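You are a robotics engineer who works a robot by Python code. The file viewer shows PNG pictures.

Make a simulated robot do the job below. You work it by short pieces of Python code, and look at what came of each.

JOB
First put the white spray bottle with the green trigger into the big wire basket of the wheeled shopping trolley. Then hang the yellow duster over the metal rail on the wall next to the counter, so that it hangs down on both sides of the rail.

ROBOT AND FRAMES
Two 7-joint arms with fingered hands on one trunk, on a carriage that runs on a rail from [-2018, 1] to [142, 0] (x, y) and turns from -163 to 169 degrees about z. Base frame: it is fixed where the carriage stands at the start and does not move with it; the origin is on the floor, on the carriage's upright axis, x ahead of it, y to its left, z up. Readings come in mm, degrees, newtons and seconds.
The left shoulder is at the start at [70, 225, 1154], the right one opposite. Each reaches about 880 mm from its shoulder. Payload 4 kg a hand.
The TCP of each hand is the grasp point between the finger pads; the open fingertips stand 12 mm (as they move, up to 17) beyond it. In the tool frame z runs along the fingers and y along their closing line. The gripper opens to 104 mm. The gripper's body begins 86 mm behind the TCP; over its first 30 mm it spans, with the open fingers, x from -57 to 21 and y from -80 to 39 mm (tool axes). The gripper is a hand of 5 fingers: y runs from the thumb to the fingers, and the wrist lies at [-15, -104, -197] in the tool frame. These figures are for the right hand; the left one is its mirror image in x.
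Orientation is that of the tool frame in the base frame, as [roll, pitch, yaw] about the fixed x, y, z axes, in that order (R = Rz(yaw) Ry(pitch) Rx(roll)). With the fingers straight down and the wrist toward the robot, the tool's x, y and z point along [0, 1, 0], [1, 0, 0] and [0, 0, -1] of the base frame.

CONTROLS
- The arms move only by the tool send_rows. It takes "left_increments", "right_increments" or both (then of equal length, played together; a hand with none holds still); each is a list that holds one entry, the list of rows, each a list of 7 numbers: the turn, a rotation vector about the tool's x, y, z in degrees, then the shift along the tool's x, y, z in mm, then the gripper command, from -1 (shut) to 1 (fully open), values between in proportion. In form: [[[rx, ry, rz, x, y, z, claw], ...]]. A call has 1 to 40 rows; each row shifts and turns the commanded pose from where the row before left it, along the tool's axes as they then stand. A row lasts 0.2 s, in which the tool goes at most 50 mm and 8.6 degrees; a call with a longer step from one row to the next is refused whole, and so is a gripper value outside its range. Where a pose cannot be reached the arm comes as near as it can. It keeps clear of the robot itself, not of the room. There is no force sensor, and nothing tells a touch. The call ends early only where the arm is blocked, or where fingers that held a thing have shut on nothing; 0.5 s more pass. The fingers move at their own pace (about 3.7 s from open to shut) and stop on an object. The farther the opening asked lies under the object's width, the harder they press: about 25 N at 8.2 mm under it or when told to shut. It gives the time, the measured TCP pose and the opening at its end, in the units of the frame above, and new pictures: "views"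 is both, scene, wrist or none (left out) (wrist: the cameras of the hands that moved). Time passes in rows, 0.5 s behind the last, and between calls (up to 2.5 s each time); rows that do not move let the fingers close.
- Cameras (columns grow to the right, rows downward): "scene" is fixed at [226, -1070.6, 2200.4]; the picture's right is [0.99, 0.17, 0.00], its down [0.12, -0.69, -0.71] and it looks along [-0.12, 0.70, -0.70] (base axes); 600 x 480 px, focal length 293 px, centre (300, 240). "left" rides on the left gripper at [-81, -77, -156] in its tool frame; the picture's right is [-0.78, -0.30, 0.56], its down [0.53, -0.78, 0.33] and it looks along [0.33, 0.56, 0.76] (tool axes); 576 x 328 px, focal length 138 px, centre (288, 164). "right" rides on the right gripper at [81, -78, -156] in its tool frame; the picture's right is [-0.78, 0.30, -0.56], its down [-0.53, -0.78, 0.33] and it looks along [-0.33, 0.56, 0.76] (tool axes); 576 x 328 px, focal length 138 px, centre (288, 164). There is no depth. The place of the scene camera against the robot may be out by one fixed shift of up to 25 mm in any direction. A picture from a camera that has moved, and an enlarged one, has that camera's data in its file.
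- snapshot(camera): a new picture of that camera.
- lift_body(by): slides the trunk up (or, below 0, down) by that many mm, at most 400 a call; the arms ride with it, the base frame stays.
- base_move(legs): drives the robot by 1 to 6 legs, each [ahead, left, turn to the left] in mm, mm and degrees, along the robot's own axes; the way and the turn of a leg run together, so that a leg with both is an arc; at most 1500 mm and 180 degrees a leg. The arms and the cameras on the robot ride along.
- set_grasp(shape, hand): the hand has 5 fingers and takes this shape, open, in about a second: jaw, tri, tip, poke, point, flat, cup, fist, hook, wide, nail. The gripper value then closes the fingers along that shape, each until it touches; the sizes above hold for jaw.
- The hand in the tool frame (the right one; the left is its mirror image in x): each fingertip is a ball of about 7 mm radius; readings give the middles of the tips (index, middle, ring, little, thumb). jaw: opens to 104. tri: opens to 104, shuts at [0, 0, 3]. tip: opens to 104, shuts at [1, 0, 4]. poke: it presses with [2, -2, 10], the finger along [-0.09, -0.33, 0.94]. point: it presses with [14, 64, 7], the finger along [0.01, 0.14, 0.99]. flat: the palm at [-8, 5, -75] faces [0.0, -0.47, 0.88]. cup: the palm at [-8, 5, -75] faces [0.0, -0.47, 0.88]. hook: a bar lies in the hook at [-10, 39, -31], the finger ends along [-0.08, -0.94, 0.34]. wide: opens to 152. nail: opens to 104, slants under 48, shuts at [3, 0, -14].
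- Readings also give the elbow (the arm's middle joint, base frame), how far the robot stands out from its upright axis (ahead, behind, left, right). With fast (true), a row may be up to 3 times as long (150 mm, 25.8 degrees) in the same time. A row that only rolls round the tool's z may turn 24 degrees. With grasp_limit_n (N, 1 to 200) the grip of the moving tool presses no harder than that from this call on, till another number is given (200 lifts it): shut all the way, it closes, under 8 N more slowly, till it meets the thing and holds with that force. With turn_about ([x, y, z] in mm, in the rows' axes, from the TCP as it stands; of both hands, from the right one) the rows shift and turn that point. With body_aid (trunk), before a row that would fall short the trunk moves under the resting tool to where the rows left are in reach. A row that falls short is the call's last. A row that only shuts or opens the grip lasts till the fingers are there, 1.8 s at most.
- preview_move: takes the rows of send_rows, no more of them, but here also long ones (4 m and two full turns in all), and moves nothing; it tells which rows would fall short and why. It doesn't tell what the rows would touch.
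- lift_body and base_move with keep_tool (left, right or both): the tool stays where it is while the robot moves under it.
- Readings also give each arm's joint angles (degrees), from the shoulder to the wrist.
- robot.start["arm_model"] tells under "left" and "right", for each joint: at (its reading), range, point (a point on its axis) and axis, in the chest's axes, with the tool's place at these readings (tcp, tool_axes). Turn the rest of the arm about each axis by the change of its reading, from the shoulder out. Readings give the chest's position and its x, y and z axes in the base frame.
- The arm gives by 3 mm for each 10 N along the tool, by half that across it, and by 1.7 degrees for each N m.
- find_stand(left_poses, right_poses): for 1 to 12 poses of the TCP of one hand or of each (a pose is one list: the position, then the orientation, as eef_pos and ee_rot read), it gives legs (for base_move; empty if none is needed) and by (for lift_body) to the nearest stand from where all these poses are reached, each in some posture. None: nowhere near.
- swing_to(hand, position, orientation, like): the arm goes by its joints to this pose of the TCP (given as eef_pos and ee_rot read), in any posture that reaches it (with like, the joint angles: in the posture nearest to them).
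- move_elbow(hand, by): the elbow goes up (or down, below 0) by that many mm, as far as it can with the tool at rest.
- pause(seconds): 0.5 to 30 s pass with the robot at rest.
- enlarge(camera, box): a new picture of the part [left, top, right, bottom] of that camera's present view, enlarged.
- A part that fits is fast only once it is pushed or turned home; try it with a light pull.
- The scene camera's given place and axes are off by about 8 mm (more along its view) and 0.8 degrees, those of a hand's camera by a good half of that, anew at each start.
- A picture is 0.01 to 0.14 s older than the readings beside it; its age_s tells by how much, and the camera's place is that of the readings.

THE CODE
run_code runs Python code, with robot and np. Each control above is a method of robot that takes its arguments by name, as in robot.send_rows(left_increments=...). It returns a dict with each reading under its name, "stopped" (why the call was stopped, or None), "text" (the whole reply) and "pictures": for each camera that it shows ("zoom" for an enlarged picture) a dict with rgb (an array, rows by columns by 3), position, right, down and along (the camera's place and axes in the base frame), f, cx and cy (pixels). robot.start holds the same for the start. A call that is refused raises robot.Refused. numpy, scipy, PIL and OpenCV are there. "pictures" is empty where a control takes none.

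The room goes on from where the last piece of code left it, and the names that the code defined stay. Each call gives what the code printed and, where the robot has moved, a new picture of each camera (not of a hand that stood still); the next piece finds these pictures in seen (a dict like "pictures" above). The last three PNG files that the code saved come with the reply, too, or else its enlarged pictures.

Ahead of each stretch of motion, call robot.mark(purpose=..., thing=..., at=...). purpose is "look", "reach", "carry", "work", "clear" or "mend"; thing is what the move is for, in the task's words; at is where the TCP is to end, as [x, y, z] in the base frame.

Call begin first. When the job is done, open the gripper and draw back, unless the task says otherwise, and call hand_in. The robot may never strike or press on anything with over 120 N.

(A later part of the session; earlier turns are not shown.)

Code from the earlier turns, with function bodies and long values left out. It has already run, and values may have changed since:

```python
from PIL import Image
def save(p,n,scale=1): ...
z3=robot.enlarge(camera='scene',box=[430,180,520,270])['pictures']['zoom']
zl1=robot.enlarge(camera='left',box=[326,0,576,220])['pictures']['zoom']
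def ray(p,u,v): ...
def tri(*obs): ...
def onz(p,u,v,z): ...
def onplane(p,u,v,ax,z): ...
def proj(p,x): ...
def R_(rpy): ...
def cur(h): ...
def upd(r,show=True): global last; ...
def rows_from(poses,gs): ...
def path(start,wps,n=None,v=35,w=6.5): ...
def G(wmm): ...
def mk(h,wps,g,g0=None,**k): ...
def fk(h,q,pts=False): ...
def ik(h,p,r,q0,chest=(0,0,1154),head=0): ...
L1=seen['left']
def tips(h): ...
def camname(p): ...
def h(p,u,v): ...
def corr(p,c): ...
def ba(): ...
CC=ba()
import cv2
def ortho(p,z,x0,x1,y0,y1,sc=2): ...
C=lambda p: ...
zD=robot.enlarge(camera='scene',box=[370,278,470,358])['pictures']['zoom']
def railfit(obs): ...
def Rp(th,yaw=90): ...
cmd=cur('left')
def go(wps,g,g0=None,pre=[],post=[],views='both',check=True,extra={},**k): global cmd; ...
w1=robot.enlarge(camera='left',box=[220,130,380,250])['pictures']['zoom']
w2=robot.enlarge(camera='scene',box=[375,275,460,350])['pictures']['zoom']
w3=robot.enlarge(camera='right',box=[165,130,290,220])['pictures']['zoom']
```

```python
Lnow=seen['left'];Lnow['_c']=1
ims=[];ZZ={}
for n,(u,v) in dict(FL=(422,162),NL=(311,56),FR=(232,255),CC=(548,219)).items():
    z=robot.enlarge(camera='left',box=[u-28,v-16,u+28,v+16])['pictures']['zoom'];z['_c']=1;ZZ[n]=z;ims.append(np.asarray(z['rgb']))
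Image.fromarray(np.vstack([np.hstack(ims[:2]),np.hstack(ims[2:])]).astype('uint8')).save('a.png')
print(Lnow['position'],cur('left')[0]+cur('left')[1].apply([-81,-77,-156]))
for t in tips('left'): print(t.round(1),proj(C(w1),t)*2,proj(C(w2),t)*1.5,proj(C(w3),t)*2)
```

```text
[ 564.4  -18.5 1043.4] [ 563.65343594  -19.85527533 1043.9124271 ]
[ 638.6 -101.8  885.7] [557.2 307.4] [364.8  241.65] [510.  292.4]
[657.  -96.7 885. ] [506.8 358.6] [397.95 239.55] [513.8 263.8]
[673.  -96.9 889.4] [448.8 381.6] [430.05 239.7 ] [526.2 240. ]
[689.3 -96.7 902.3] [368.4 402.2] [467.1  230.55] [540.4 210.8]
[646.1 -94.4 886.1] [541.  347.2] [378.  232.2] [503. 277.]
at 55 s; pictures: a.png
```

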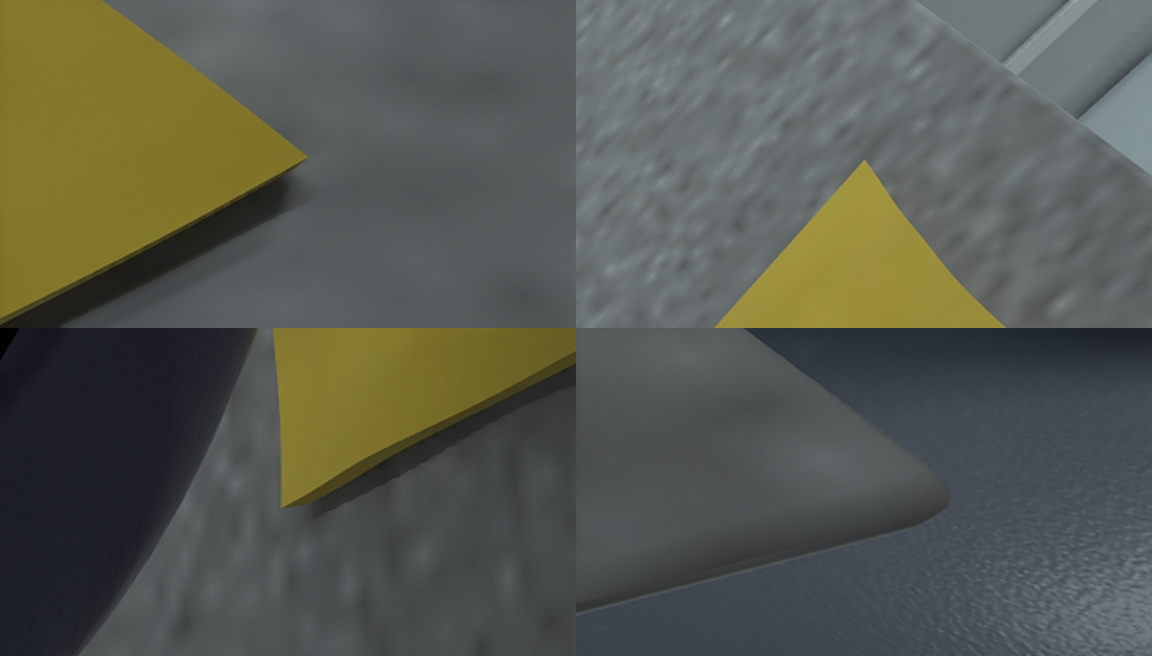

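```python
print('FL',tri((C(ZZ['FL']),307,157),h(C(w3),337,469),(C(zD),85,78)))
print('NL',tri((C(ZZ['NL']),865-576,159),h(C(w3),808,600),(C(zD),95,364)))
print('FR',tri((C(ZZ['FR']),282,508-328),h(C(w3),531,69),(C(zD),402,117)))
print('CC',tri((C(ZZ['CC']),945-576,495-328),h(C(w3),170,488),(C(zD),50,24)))
def orth(p,z,x0,x1,y0,y1,sc=1):
    q=corr(p,CC)
    X,Y=np.meshgrid(np.arange(x0,x1,1/sc),np.arange(y1,y0,-1/sc));P=np.stack([X,Y,np.full_like(X,z)],-1)-q['position']
    w=P@q['along'];u=q['cx']+q['f']*(P@q['right'])/w;v=q['cy']+q['f']*(P@q['down'])/w
    g=np.asarray(p['rgb']).astype('float32').mean(2)
    im=cv2.remap(g,(u-.5).astype('float32'),(v-.5).astype('float32'),cv2.INTER_CUBIC)
    im=cv2.GaussianBlur(im,(0,0),1.2)-cv2.GaussianBlur(im,(0,0),6);return im/im.std()
w4=robot.enlarge(camera='left',box=[300,130,560,300])['pictures']['zoom'];w4['_c']=1
for nm,other in (('right',w3),('scene',zD),('left0',zl1),('Lhover',L1)):
    out=[]
    for z in range(864,890,2):
        a=orth(w4,z,495,590,-45,-15);b=orth(other,z,489,596,-51,-9)
        m=cv2.matchTemplate(b,a,cv2.TM_CCOEFF_NORMED);i=np.unravel_index(m.argmax(),m.shape)
        out.append((z,round(float(m.max()),2),int(i[1]-6),int(i[0]-6)))
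    print(nm,out)
```

```text
FL (array([512.4, -62.4, 882.9]), [0.1, 0.2, 0.1])
NL (array([ 514.8, -343.5,  882.1]), [1.2, 1.5, 0.7])
FR (array([792. , -53.7, 879.3]), [1.4, 1.2, 0.5])
CC (array([4.831e+02, 4.000e-01, 8.747e+02]), [0.7, 0.3, 0.4])
right [(864, 0.89, 5, -2), (866, 0.92, 4, -2), (868, 0.94, 4, -2), (870, 0.95, 3, -1), (872, 0.97, 2, -1), (874, 0.97, 2, -1), (876, 0.96, 1, -1), (878, 0.93, 0, 0), (880, 0.91, 0, 0), (882, 0.88, -1, 0), (884, 0.83, -2, 0), (886, 0.77, -3, 1), (888, 0.72, -3, 1)]
scene [(864, 0.13, -5, -3), (866, 0.23, 5, -6), (868, 0.69, 4, -6), (870, 0.96, 3, -6), (872, 0.95, 2, -4), (874, 0.96, 2, -3), (876, 0.97, 1, -1), (878, 0.94, 0, 0), (880, 0.91, -1, 2), (882, 0.86, -1, 4), (884, 0.81, -2, 5), (886, 0.7, -3, 6), (888, 0.35, -5, 6)]
left0 [(864, 0.85, 1, 3), (866, 0.87, 1, 2), (868, 0.9, 0, 2), (870, 0.92, 0, 1), (872, 0.92, -1, 1), (874, 0.94, -1, 0), (876, 0.92, -1, 0), (878, 0.92, -2, -1), (880, 0.89, -2, -1), (882, 0.86, -3, -2), (884, 0.83, -3, -2), (886, 0.78, -4, -3), (888, 0.73, -4, -3)]
Lhover [(864, 0.89, 0, -1), (866, 0.91, 0, -1), (868, 0.93, 0, 0), (870, 0.95, -1, 0), (872, 0.95, -1, 1), (874, 0.97, -1, 1), (876, 0.94, -2, 1), (878, 0.94, -2, 2), (880, 0.93, -2, 2), (882, 0.88, -2, 2), (884, 0.85, -3, 3), (886, 0.82, -3, 3), (888, 0.75, -3, 4)]
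at 55 s; pictures: 088_zoom.png
```

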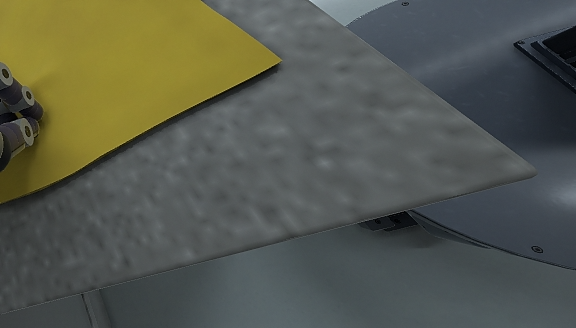

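```python
robot.mark(purpose='mend',thing='yellow duster',at=[647,-97,884])
r=go([([648,-97,880.5],Rp(1,1.5))],G(48),n=2,pre=[[0,0,0,0,0,0,G(48)]])
w1=robot.enlarge(camera='left',box=[220,130,380,250])['pictures']['zoom'];w1['_c']=1
save(w1,'a.png',2)
```

```text
stopped None
time_s 56.9
left_eef_pos [646.1, -97.6, 885.0]
left_ee_rot [179.1, 0.1, 1.4]
left_grip_width 47.5
left_fingertips [[-5.7, 31.3, 4.7], [11.1, 31.4, 4.2], [27.3, 31.0, 0.4], [42.8, 34.6, -12.0], [0.3, -32.1, 3.0]]
left_joint angles [75.7, 26.6, -100.9, 87.8, 92.8, -36.7, -24.4]
left_elbow [555.5, 294.2, 1182.3]
at 57 s; pictures: scene, left, a.png
```

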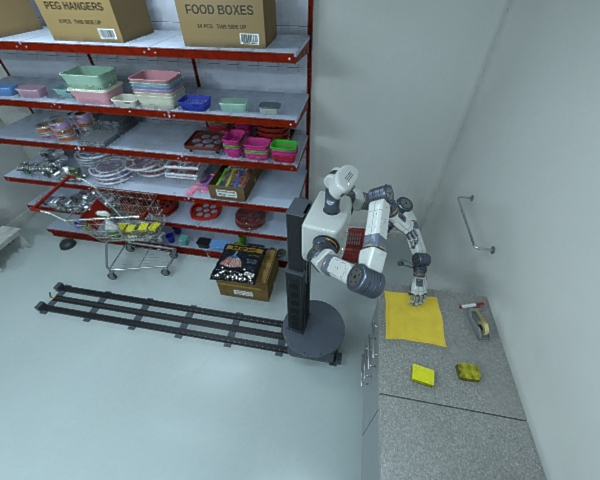

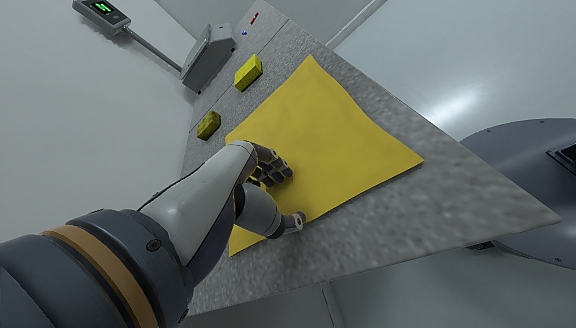

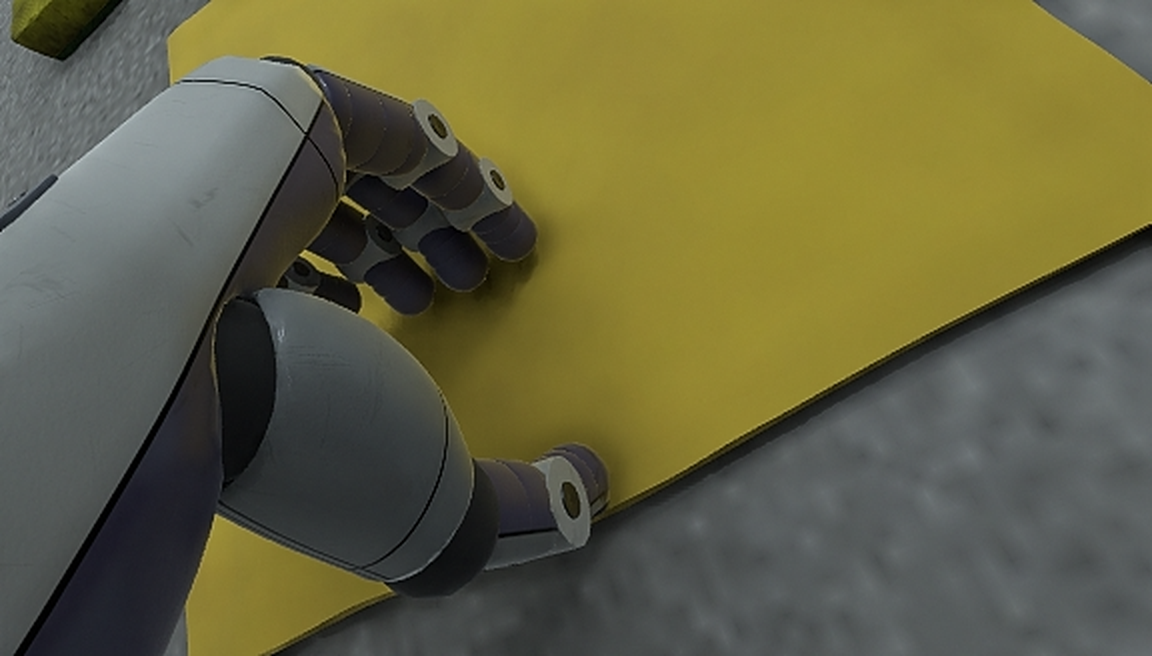

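```python
def look3(b1=[220,130,380,250],b2=[375,275,460,350],b3=[165,130,290,220]):
    global w1,w2,w3
    w1=robot.enlarge(camera='left',box=b1)['pictures']['zoom'];w1['_c']=1
    w2=robot.enlarge(camera='scene',box=b2)['pictures']['zoom']
    w3=robot.enlarge(camera='right',box=b3)['pictures']['zoom'];w3['_c']=2
    save(w1,'a.png',2);save(w2,'b.png',1.5);save(w3,'c.png',2)
r=upd(robot.send_rows(left_increments=[[[0,0,0,0,0,0,-1]]*2],views='none'));print(r['left_fingertips'])
look3()
```

```text
stopped None
time_s 59.5
left_eef_pos [646.5, -97.9, 885.0]
left_ee_rot [179.0, 0.1, 1.4]
left_grip_width 0.0
left_joint angles [75.6, 26.6, -100.8, 87.8, 92.8, -36.6, -24.5]
left_elbow [555.5, 294.2, 1182.3]
right_eef_pos [464.1, -183.0, 1379.5]
right_ee_rot [-180.0, 0.0, 80.8]
right_grip_width 103.8
right_joint angles [129.5, 40.5, -66.2, 117.8, 104.2, -111.3, 80.5]
right_elbow [332.1, -470.7, 1440.9]
robot x, y, heading [126.4, 1.2, -9.1]
chest position [130.3, 1.7, 1259.7]
[[-7.0, 2.4, 3.7], [11.6, 2.7, 3.3], [28.0, -0.7, 0.0], [42.4, 2.3, -12.3], [0.0, -12.0, 4.4]]
at 59 s; pictures: scene, left, a.png, b.png, c.png
```

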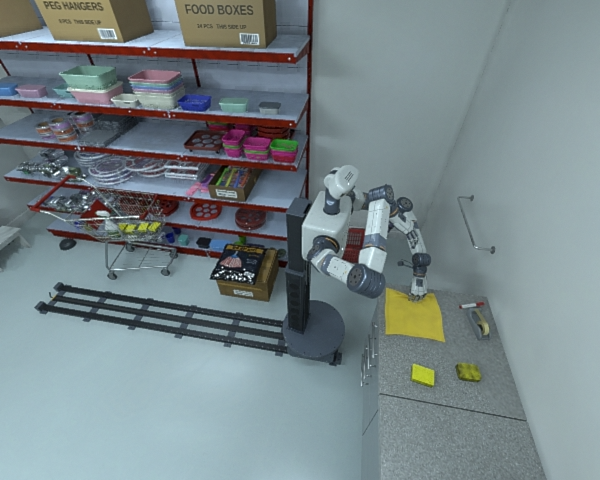

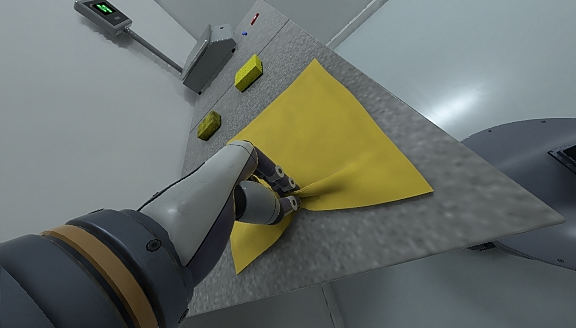

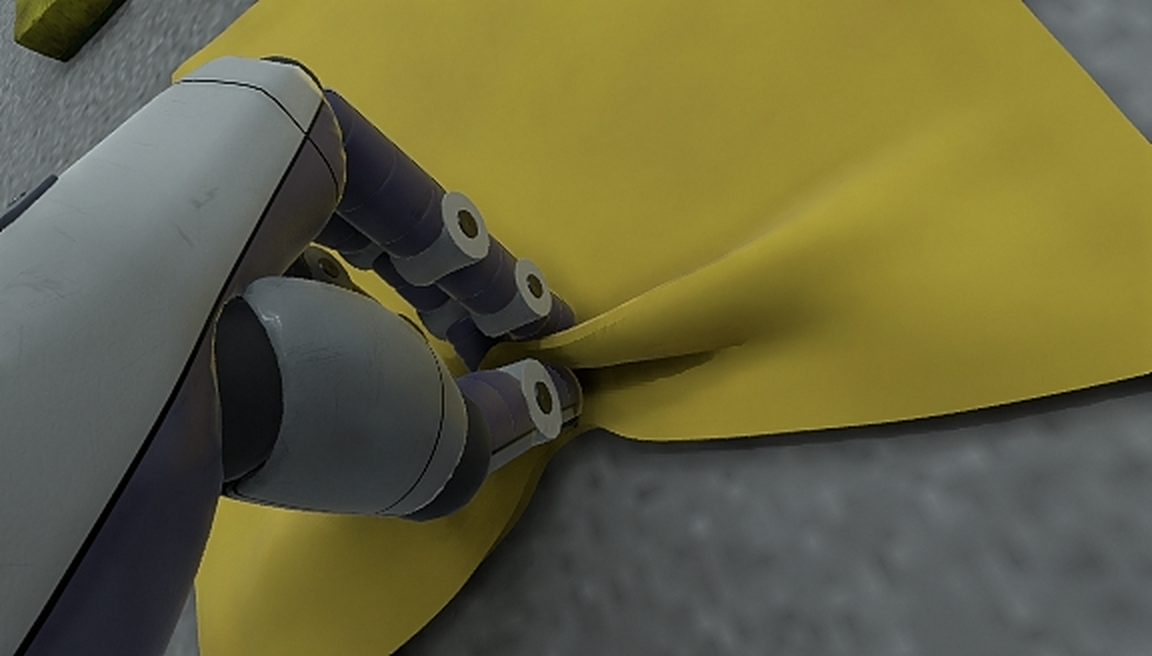

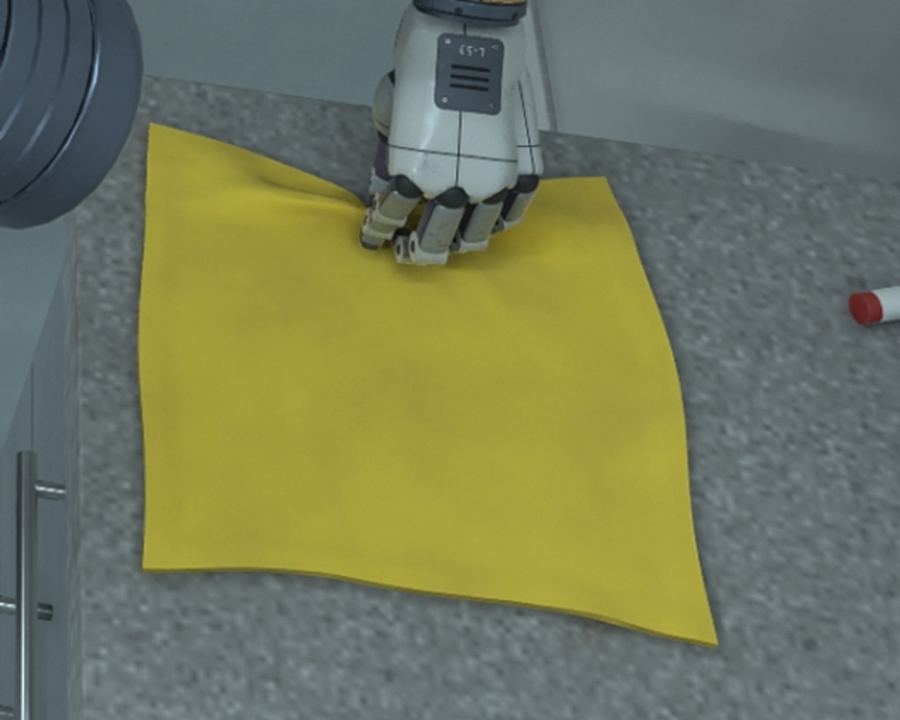

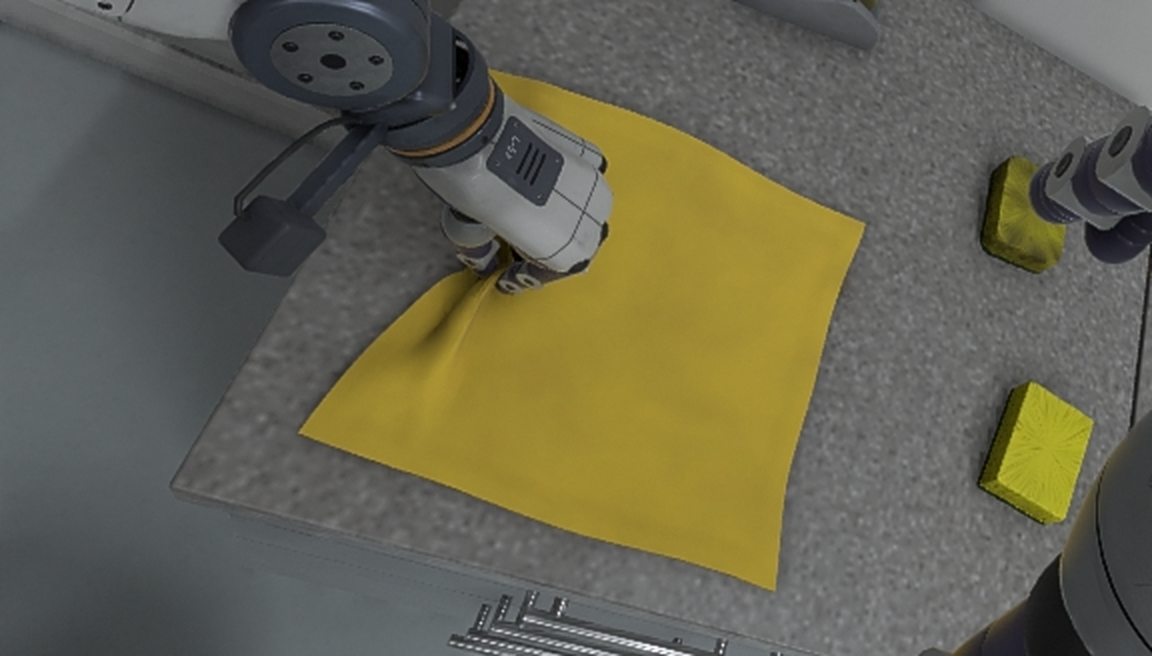

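```python
robot.mark(purpose='carry',thing='yellow duster',at=[1020,415,1320])
r=go([([648,-97,925],Rp(1,1.5)),([665,-75,1135],Rp(12,18))],-1,v=24)
look3(b1=[190,110,450,300],b2=[370,225,470,335],b3=[150,90,310,220])
```

```text
stopped None
time_s 62.4
left_eef_pos [663.8, -75.6, 1137.1]
left_ee_rot [167.9, -0.1, 18.3]
left_grip_width 0.0
left_fingertips [[-7.8, 4.1, 4.6], [10.5, 4.1, 3.6], [28.0, -0.7, 0.0], [42.4, 2.3, -12.3], [0.4, -11.0, 3.5]]
left_joint angles [97.6, 40.3, -91.4, 106.8, 92.1, -42.9, 5.7]
left_elbow [536.7, 370.4, 1297.2]
at 62 s; pictures: scene, left, a.png, b.png, c.png
```

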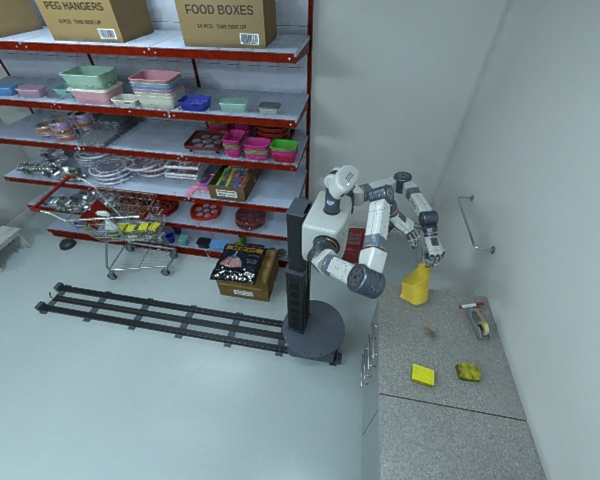

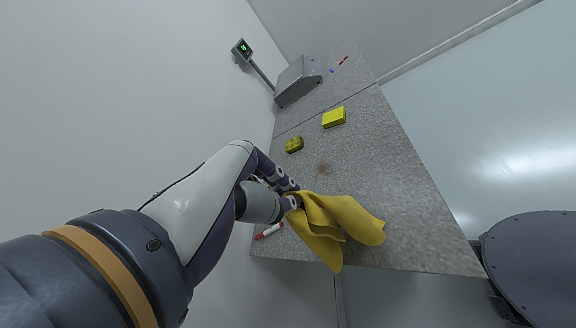

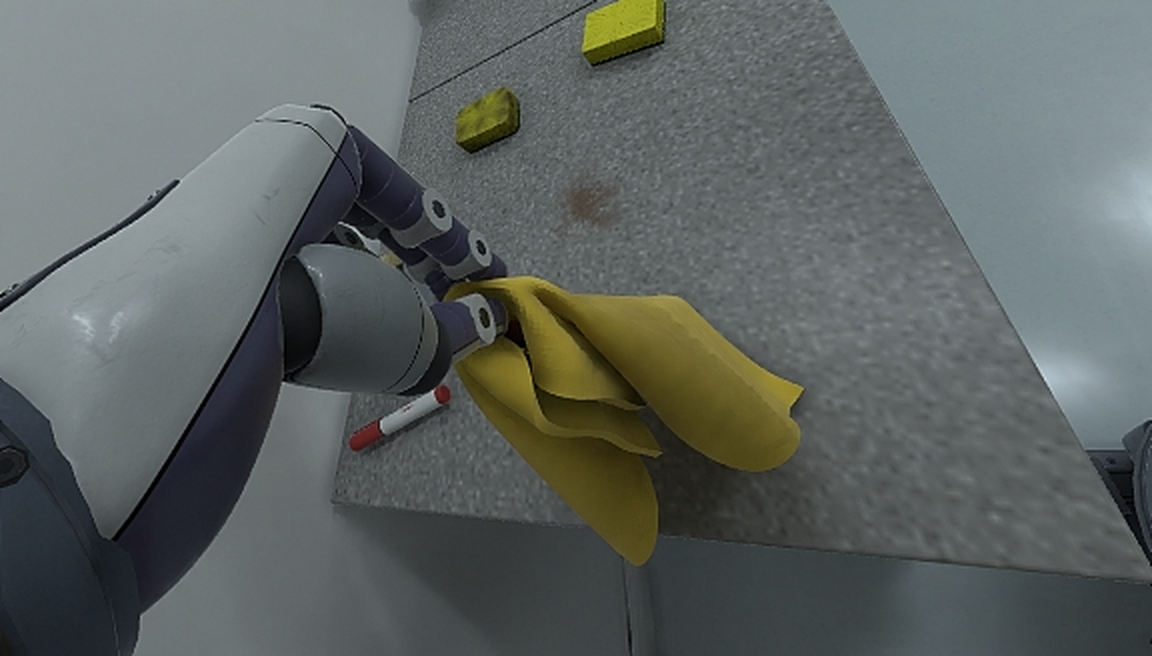

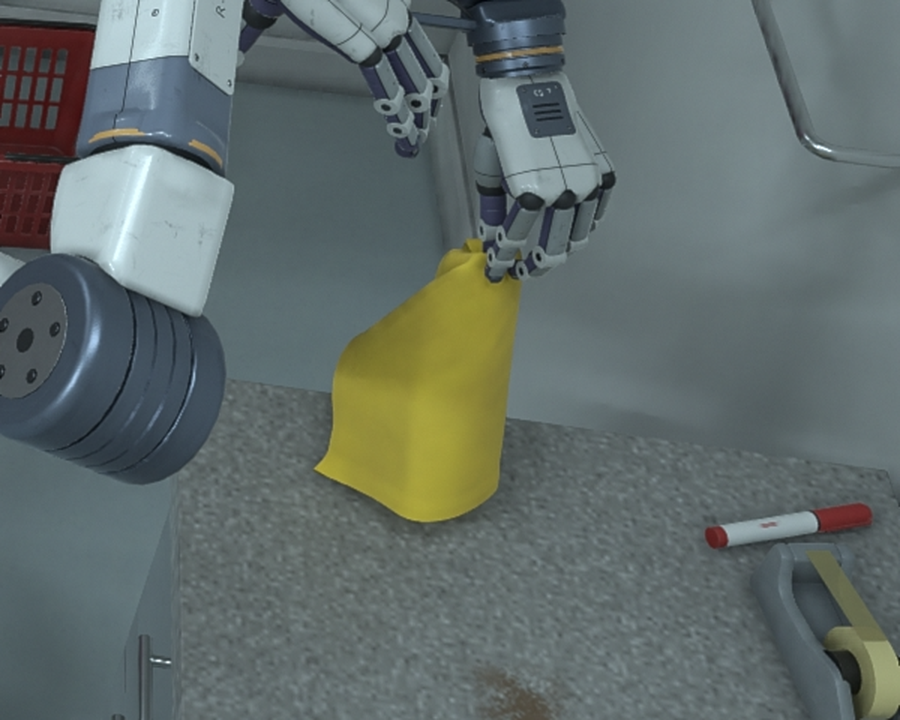

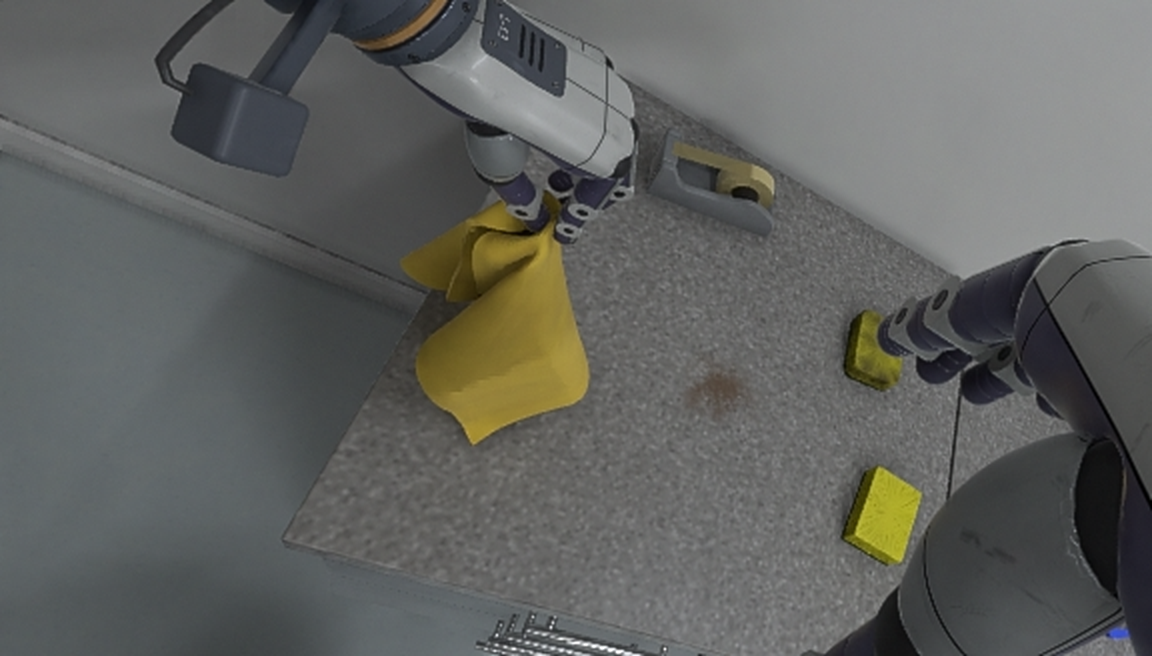

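```python
ps=path(cmd,[([690,20,1215],Rp(20,35)),([800,270,1325],Rp(35,70)),([950,410,1350],Rp(42,90)),([1035,410,1350],Rp(45,90))],v=40)
print(robot.preview_move(left_increments=[rows_from(ps,[-1]*50)])['text'])
r=go([([690,20,1215],Rp(20,35)),([800,270,1325],Rp(35,70)),([950,410,1350],Rp(42,90))],-1,v=30)
```

```text
every row is in reach
left fingertips at the last pose, as now bent (base frame): [[1040.0, 403.0, 1352.0], [1040.0, 421.0, 1352.0], [1033.0, 438.0, 1351.0], [1027.0, 453.0, 1362.0], [1029.0, 410.0, 1341.0]]
stopped None
time_s 69.5
left_eef_pos [949.5, 410.1, 1350.8]
left_ee_rot [138.0, -0.1, 90.1]
left_grip_width 0.0
left_fingertips [[-7.2, 3.3, 4.4], [10.7, 6.0, 4.9], [28.0, -0.7, 0.0], [42.4, 2.3, -12.3], [4.2, -10.0, 3.6]]
left_joint angles [106.3, 63.2, -84.4, 67.4, 64.9, -35.2, 22.7]
left_elbow [447.6, 473.8, 1312.4]
at 70 s; pictures: scene, left
```

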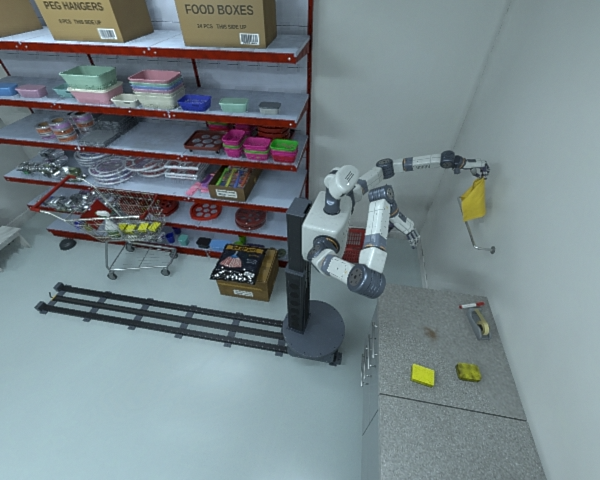

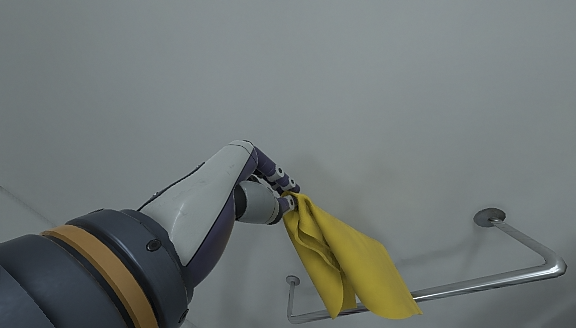

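```python
Lr=seen['left'];Lr['_c']=1
print('flange near',tri((C(Lr),489,217),(C(z3),396,373)),'far',tri((C(Lr),293,280),(C(z3),285,96)))
print(proj(C(Lr),[970,300,1053]),proj(C(Lr),[970,250,1053]))
look3(b1=[240,170,470,328],b2=[440,155,515,245],b3=[40,0,220,100])
```

```text
flange near (array([1058.2,  180.5, 1057.1]), [0.6, 0.6]) far (array([1059.6,  661.6, 1049.7]), [0.6, 0.6])
[459.  286.6] [499.  279.1]
at 72 s; pictures: a.png, b.png, c.png
```

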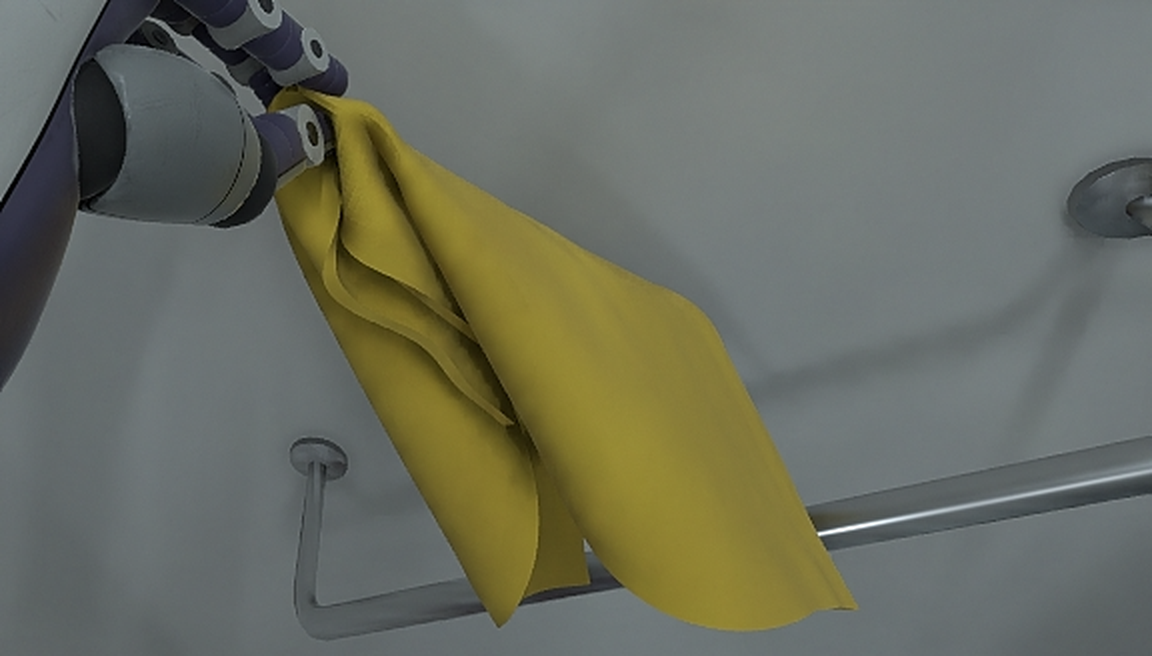

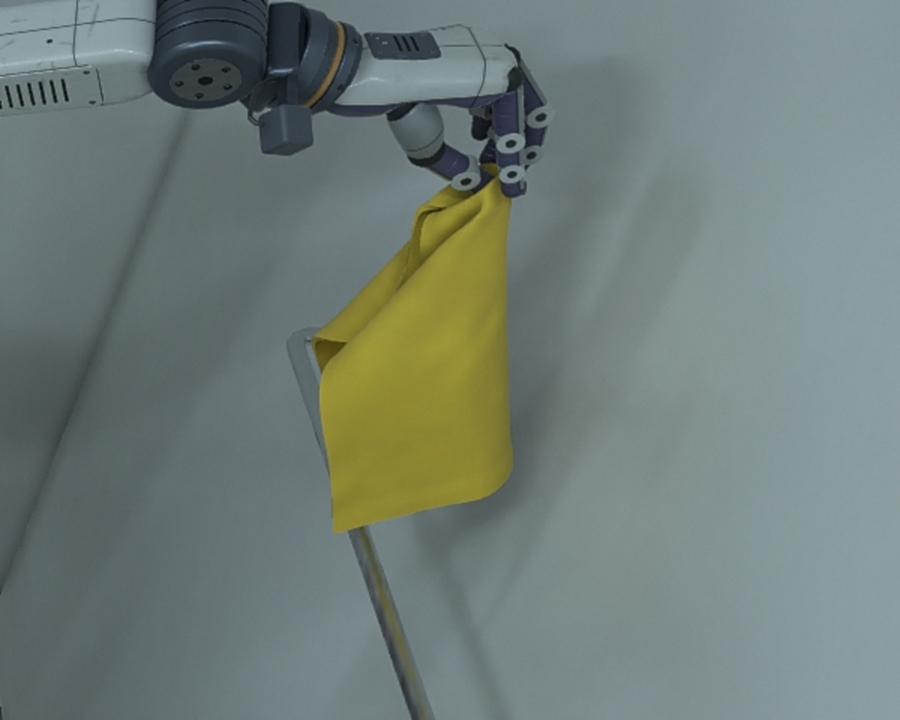

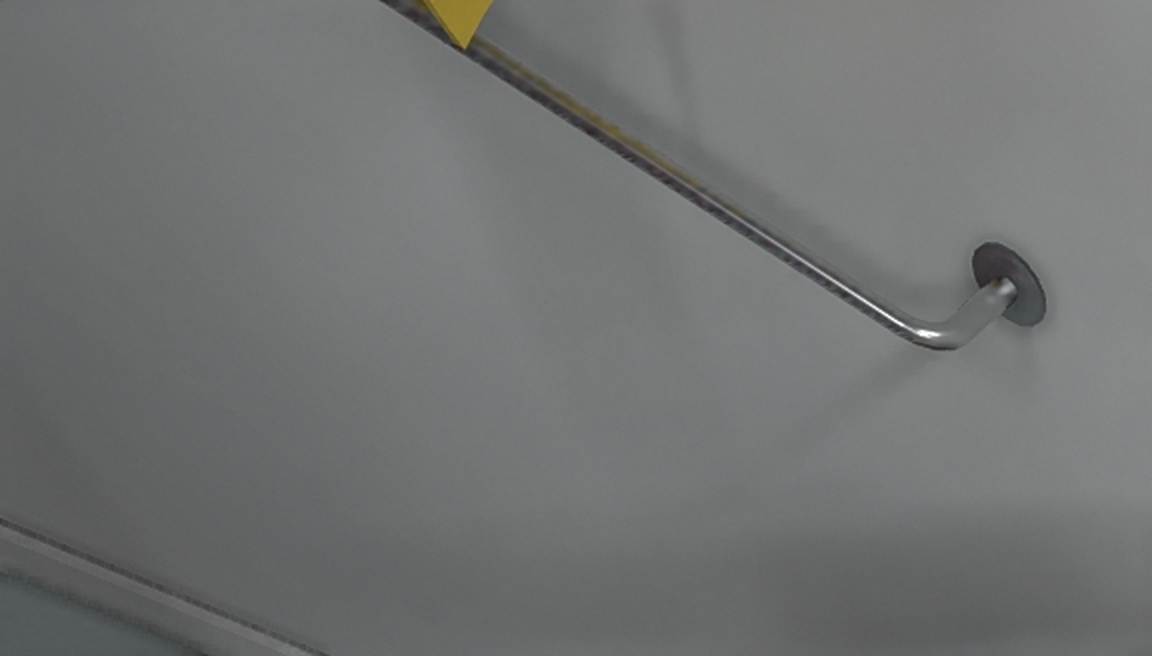

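```python
def A(u,v): return (C(w1),u/2,v/2)
def B(u,v): return (C(w2),u/1.5,v/1.5)
def D(u,v): return (C(w3),u/2,v/2)
print('near corner',tri(A(857,608),B(335,533),D(465,50)))
print('far bulge',tri(A(500,627),B(313,343)))
print('back bulge',tri(A(690,300),B(512,470)),tri(A(715,325),B(490,495)))
for a in [(600,560),(640,600),(700,627),(760,631),(810,613)]:
    print(a,min([tri(A(*a),B(*b))+(b,) for b in [(345,345),(335,357),(324,372),(320,390),(320,405),(322,420),(325,440),(327,460),(330,480),(332,500),(333,515)]],key=lambda t:t[1][0]))
print('far corner',[onz(*A(588,583),z) for z in (1070,1085,1100)])
print('top corners',[onz(*A(513,427),z) for z in (1190,1205,1220)])
print('knuckle',onplane(*B(553,118),1,421),onplane(*B(518,50),1,421),onplane(*B(523,192),1,403))
```

```text
near corner (array([ 932.7,  368.8, 1079.6]), [1.5, 2.6, 2.3])
far bulge (array([ 898.1,  456.7, 1180.8]), [2.2, 2.2])
back bulge (array([1015.7,  362.2, 1150. ]), [9.9, 9.9]) (array([1011.6,  359.4, 1130.9]), [6.6, 6.6])
(600, 560) (array([ 897.8,  410.8, 1202.2]), [0.9, 0.9], (335, 357))
(640, 600) (array([ 916.2,  424.5, 1137.5]), [0.1, 0.1], (322, 420))
(700, 627) (array([ 890.1,  394.4, 1184.4]), [1.8, 1.8], (320, 390))
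(760, 631) (array([ 882.7,  377.3, 1196.6]), [1.5, 1.5], (320, 390))
(810, 613) (array([ 890.4,  367.6, 1178.6]), [0.1, 0.1], (322, 420))
far corner [array([ 954.8,  468.7, 1070. ]), array([ 947.7,  462.7, 1085. ]), array([ 940.6,  456.7, 1100. ])]
top corners [array([ 945.8,  436.6, 1190. ]), array([ 935.6,  429.6, 1205. ]), array([ 925.4,  422.5, 1220. ])]
knuckle [ 964.   421.  1395.9] [ 924.   421.  1441.2] [ 960.   403.  1350.8]
at 72 s; pictures: none, as the robot has not moved
```

```python
r=go([([990,413,1350],Rp(42,90)),([1026,415,1338],Rp(42,90))],-1,n=7)
look3(b1=[240,170,470,328],b2=[445,160,520,250],b3=[40,0,220,100])
```

```text
stopped None
time_s 74.0
left_eef_pos [1024.5, 413.3, 1338.8]
left_ee_rot [138.0, -0.1, 90.1]
left_grip_width 0.0
left_fingertips [[-7.2, 3.3, 4.4], [10.7, 6.0, 4.9], [28.0, -0.7, 0.0], [42.4, 2.3, -12.3], [4.2, -9.0, 2.8]]
left_joint angles [103.3, 46.9, -81.9, 37.5, 82.5, -29.1, -1.4]
left_elbow [509.0, 405.7, 1319.1]
at 74 s; pictures: scene, left, a.png, b.png, c.png
```

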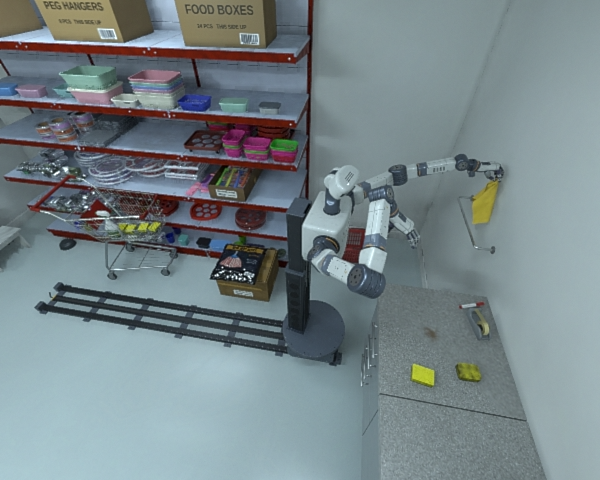

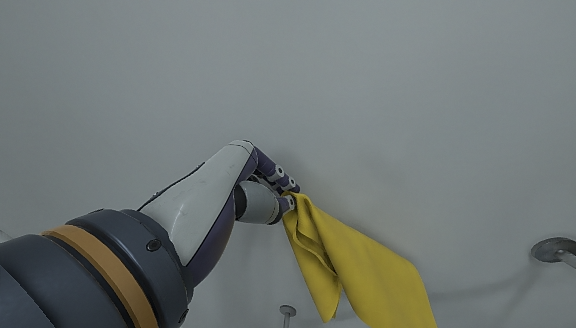

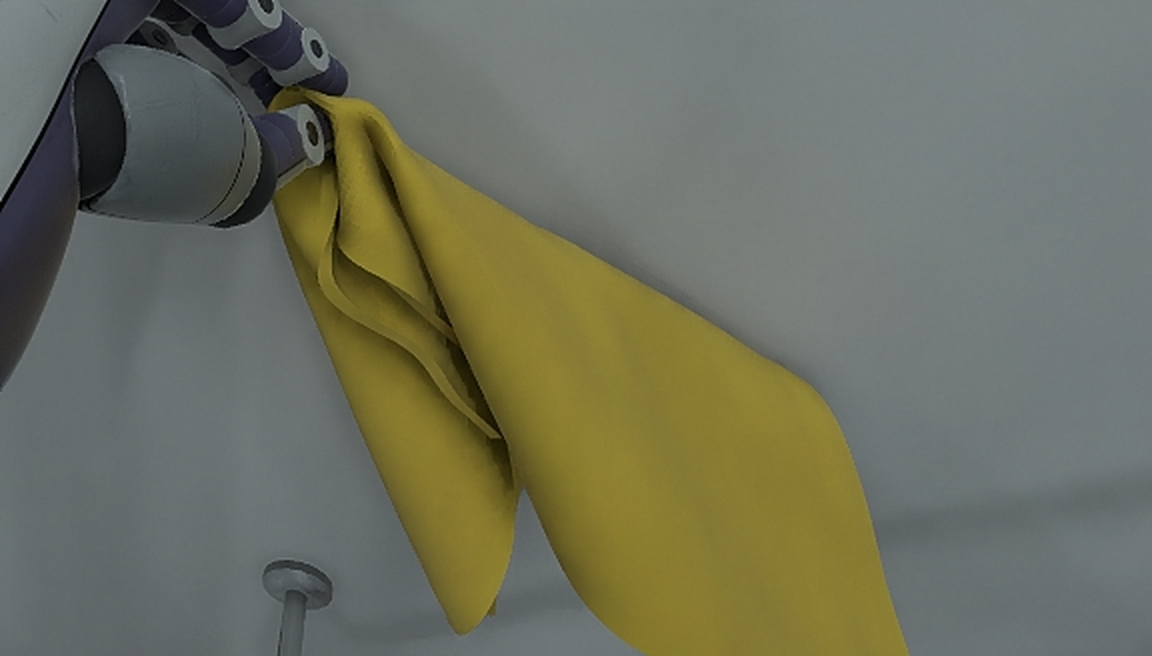

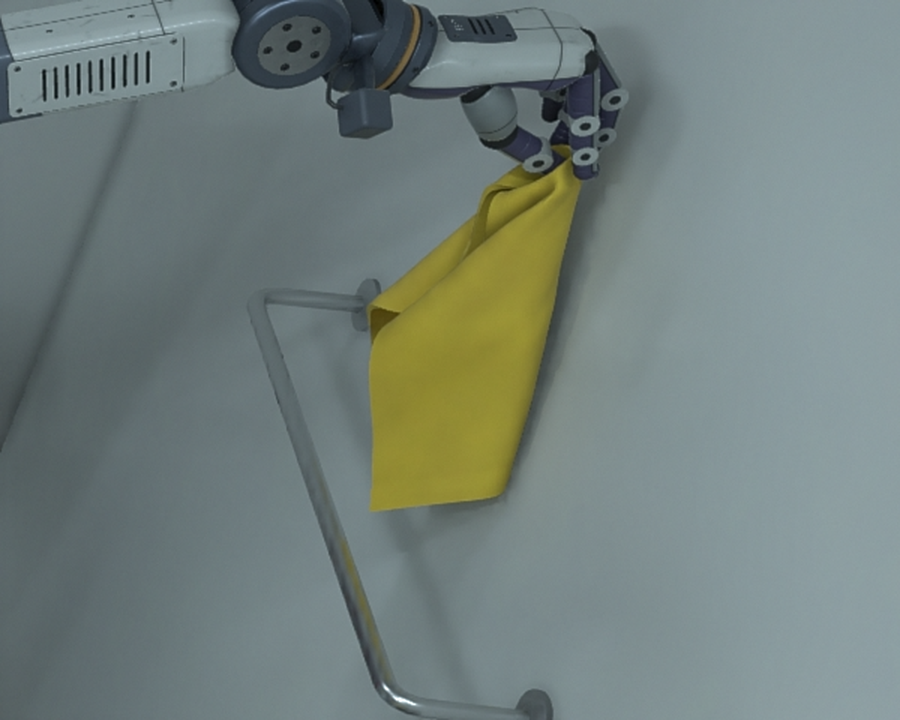

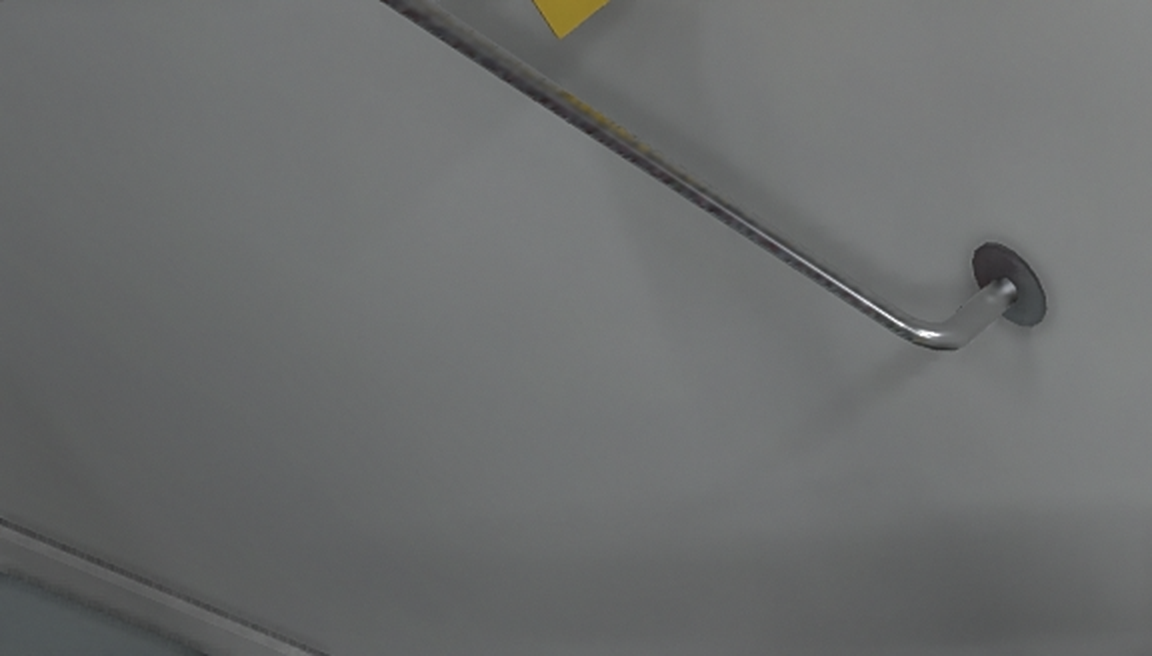

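```python
print('near corner',tri(B(372,511),D(560,39)))
print('far bulge',tri(A(462,634),B(369,309)))
print('far corner',[onz(*A(495,614),z) for z in (1060,1070,1085)])
```

```text
near corner (array([ 996. ,  376.5, 1064.5]), [0.5, 0.5])
far bulge (array([ 970.3,  471.9, 1173.8]), [1.9, 1.9])
far corner [array([1023.6,  520.8, 1060. ]), array([1019. ,  515.4, 1070. ]), array([1012.2,  507.4, 1085. ])]
at 74 s; pictures: none, as the robot has not moved
```

```python
robot.mark(purpose='carry',thing='yellow duster',at=[1020,413,1172])
r=go([([1028,414,1240],Rp(42,90)),([1022,413,1170],Rp(42,90))],-1,v=18)
look3(b1=[230,150,540,328],b2=[440,175,520,262],b3=[40,0,220,100])
```

```text
stopped None
time_s 77.0
left_eef_pos [1021.0, 411.1, 1170.7]
left_ee_rot [138.0, -0.1, 90.1]
left_grip_width 0.0
left_fingertips [[-7.2, 3.3, 4.4], [10.7, 6.0, 4.9], [28.0, -0.7, 0.0], [42.4, 2.3, -12.3], [3.0, -8.3, 2.8]]
left_joint angles [85.9, 54.0, -84.0, 50.2, 60.5, -12.8, 26.3]
left_elbow [488.5, 439.4, 1244.1]
at 77 s; pictures: scene, left, a.png, b.png, c.png
```

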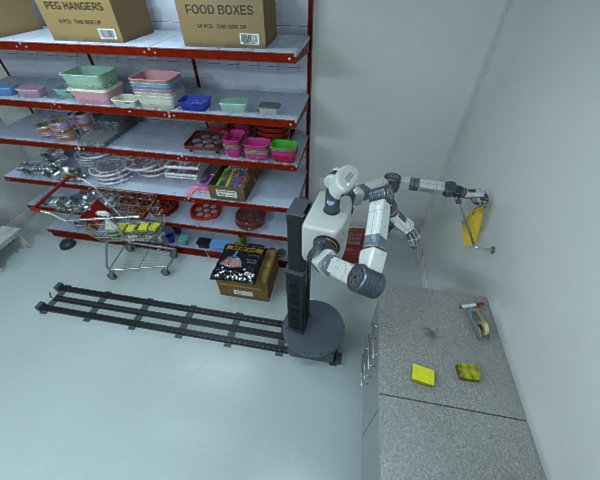

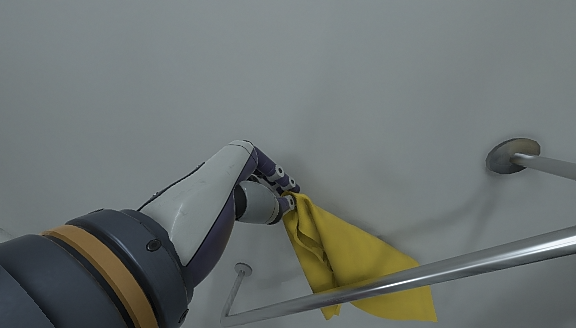

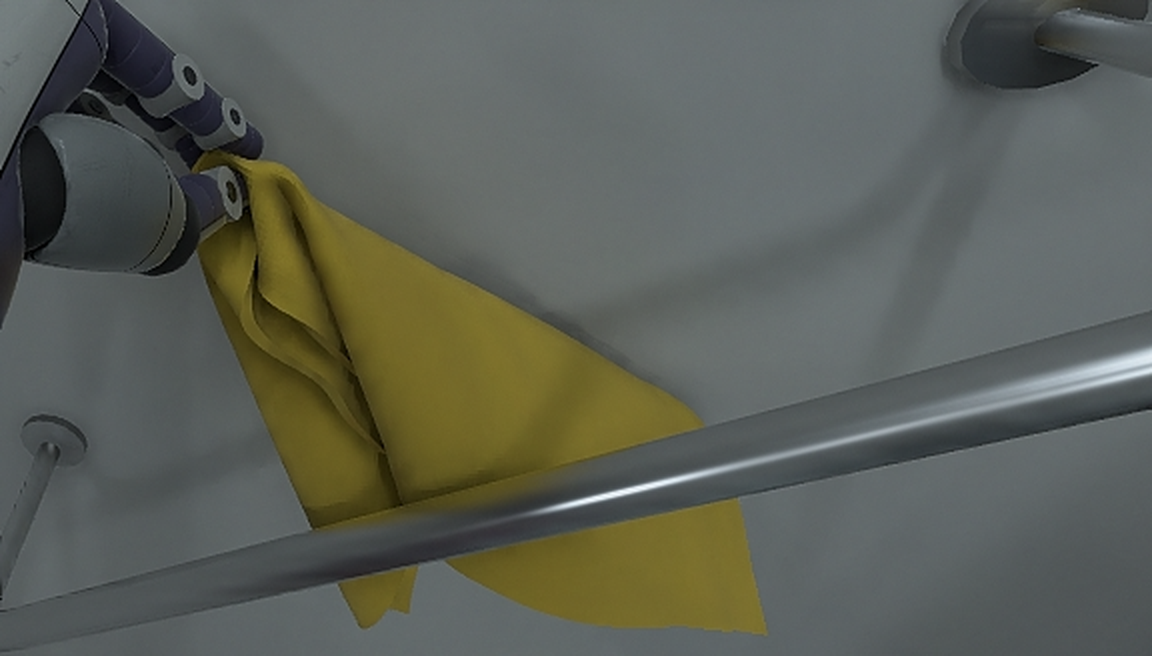

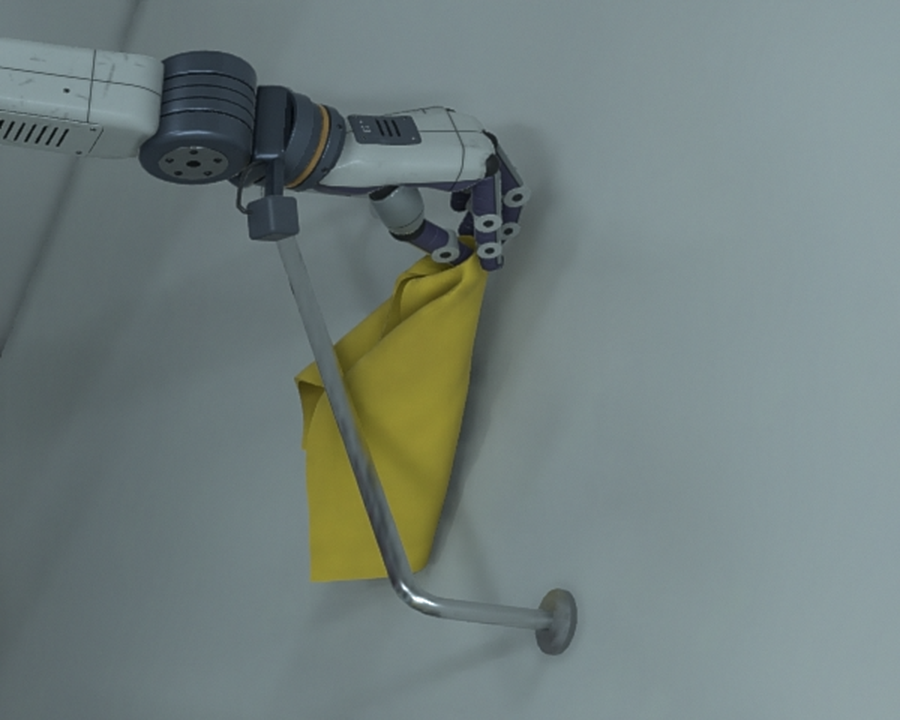

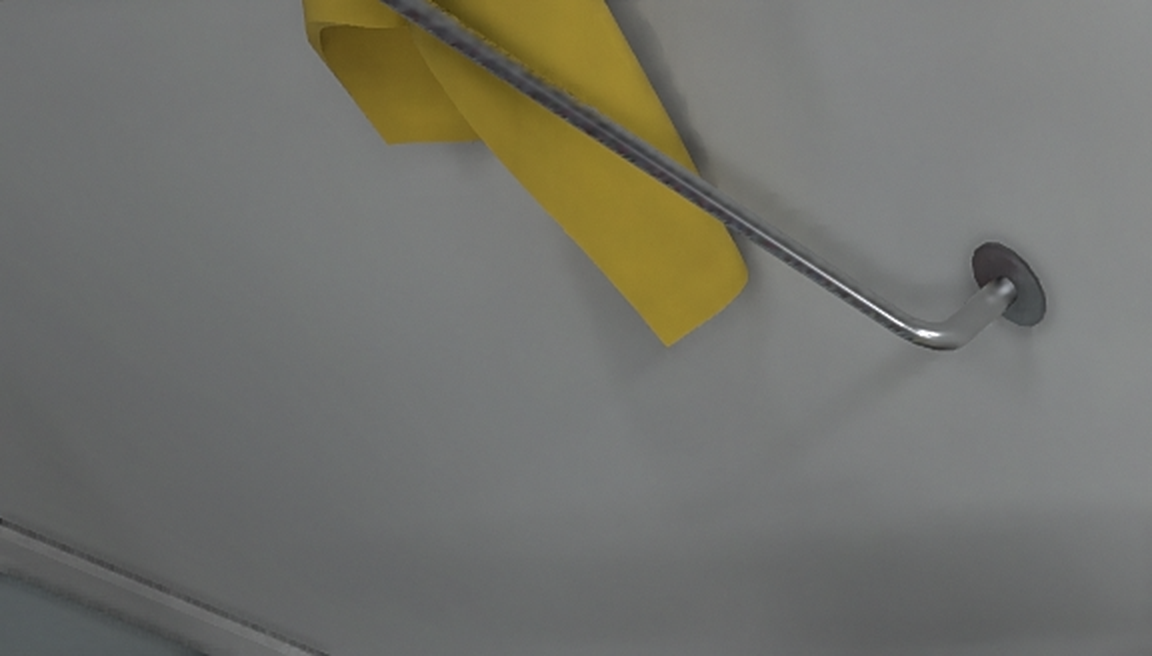

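```python
robot.mark(purpose='carry',thing='yellow duster',at=[900,413,965])
r=go([([970,413,1188],Rp(45,90)),([905,413,1170],Rp(50,90)),([860,413,1120],Rp(55,90)),([845,413,1050],Rp(60,90))],-1,v=20)
look3(b1=[220,40,540,260],b2=[430,185,510,265],b3=[20,0,200,110])
```

```text
stopped None
time_s 80.7
left_eef_pos [843.8, 412.8, 1051.1]
left_ee_rot [119.9, -0.2, 90.0]
left_grip_width 0.0
left_fingertips [[-7.3, 4.0, 4.6], [11.0, 7.4, 6.2], [28.0, -0.7, 0.0], [42.4, 2.3, -12.3], [4.0, -9.3, 3.2]]
left_joint angles [9.0, 69.9, -24.6, 92.6, -65.1, -28.4, 135.0]
left_elbow [321.5, 518.0, 1139.8]
at 81 s; pictures: scene, left, a.png, b.png, c.png
```

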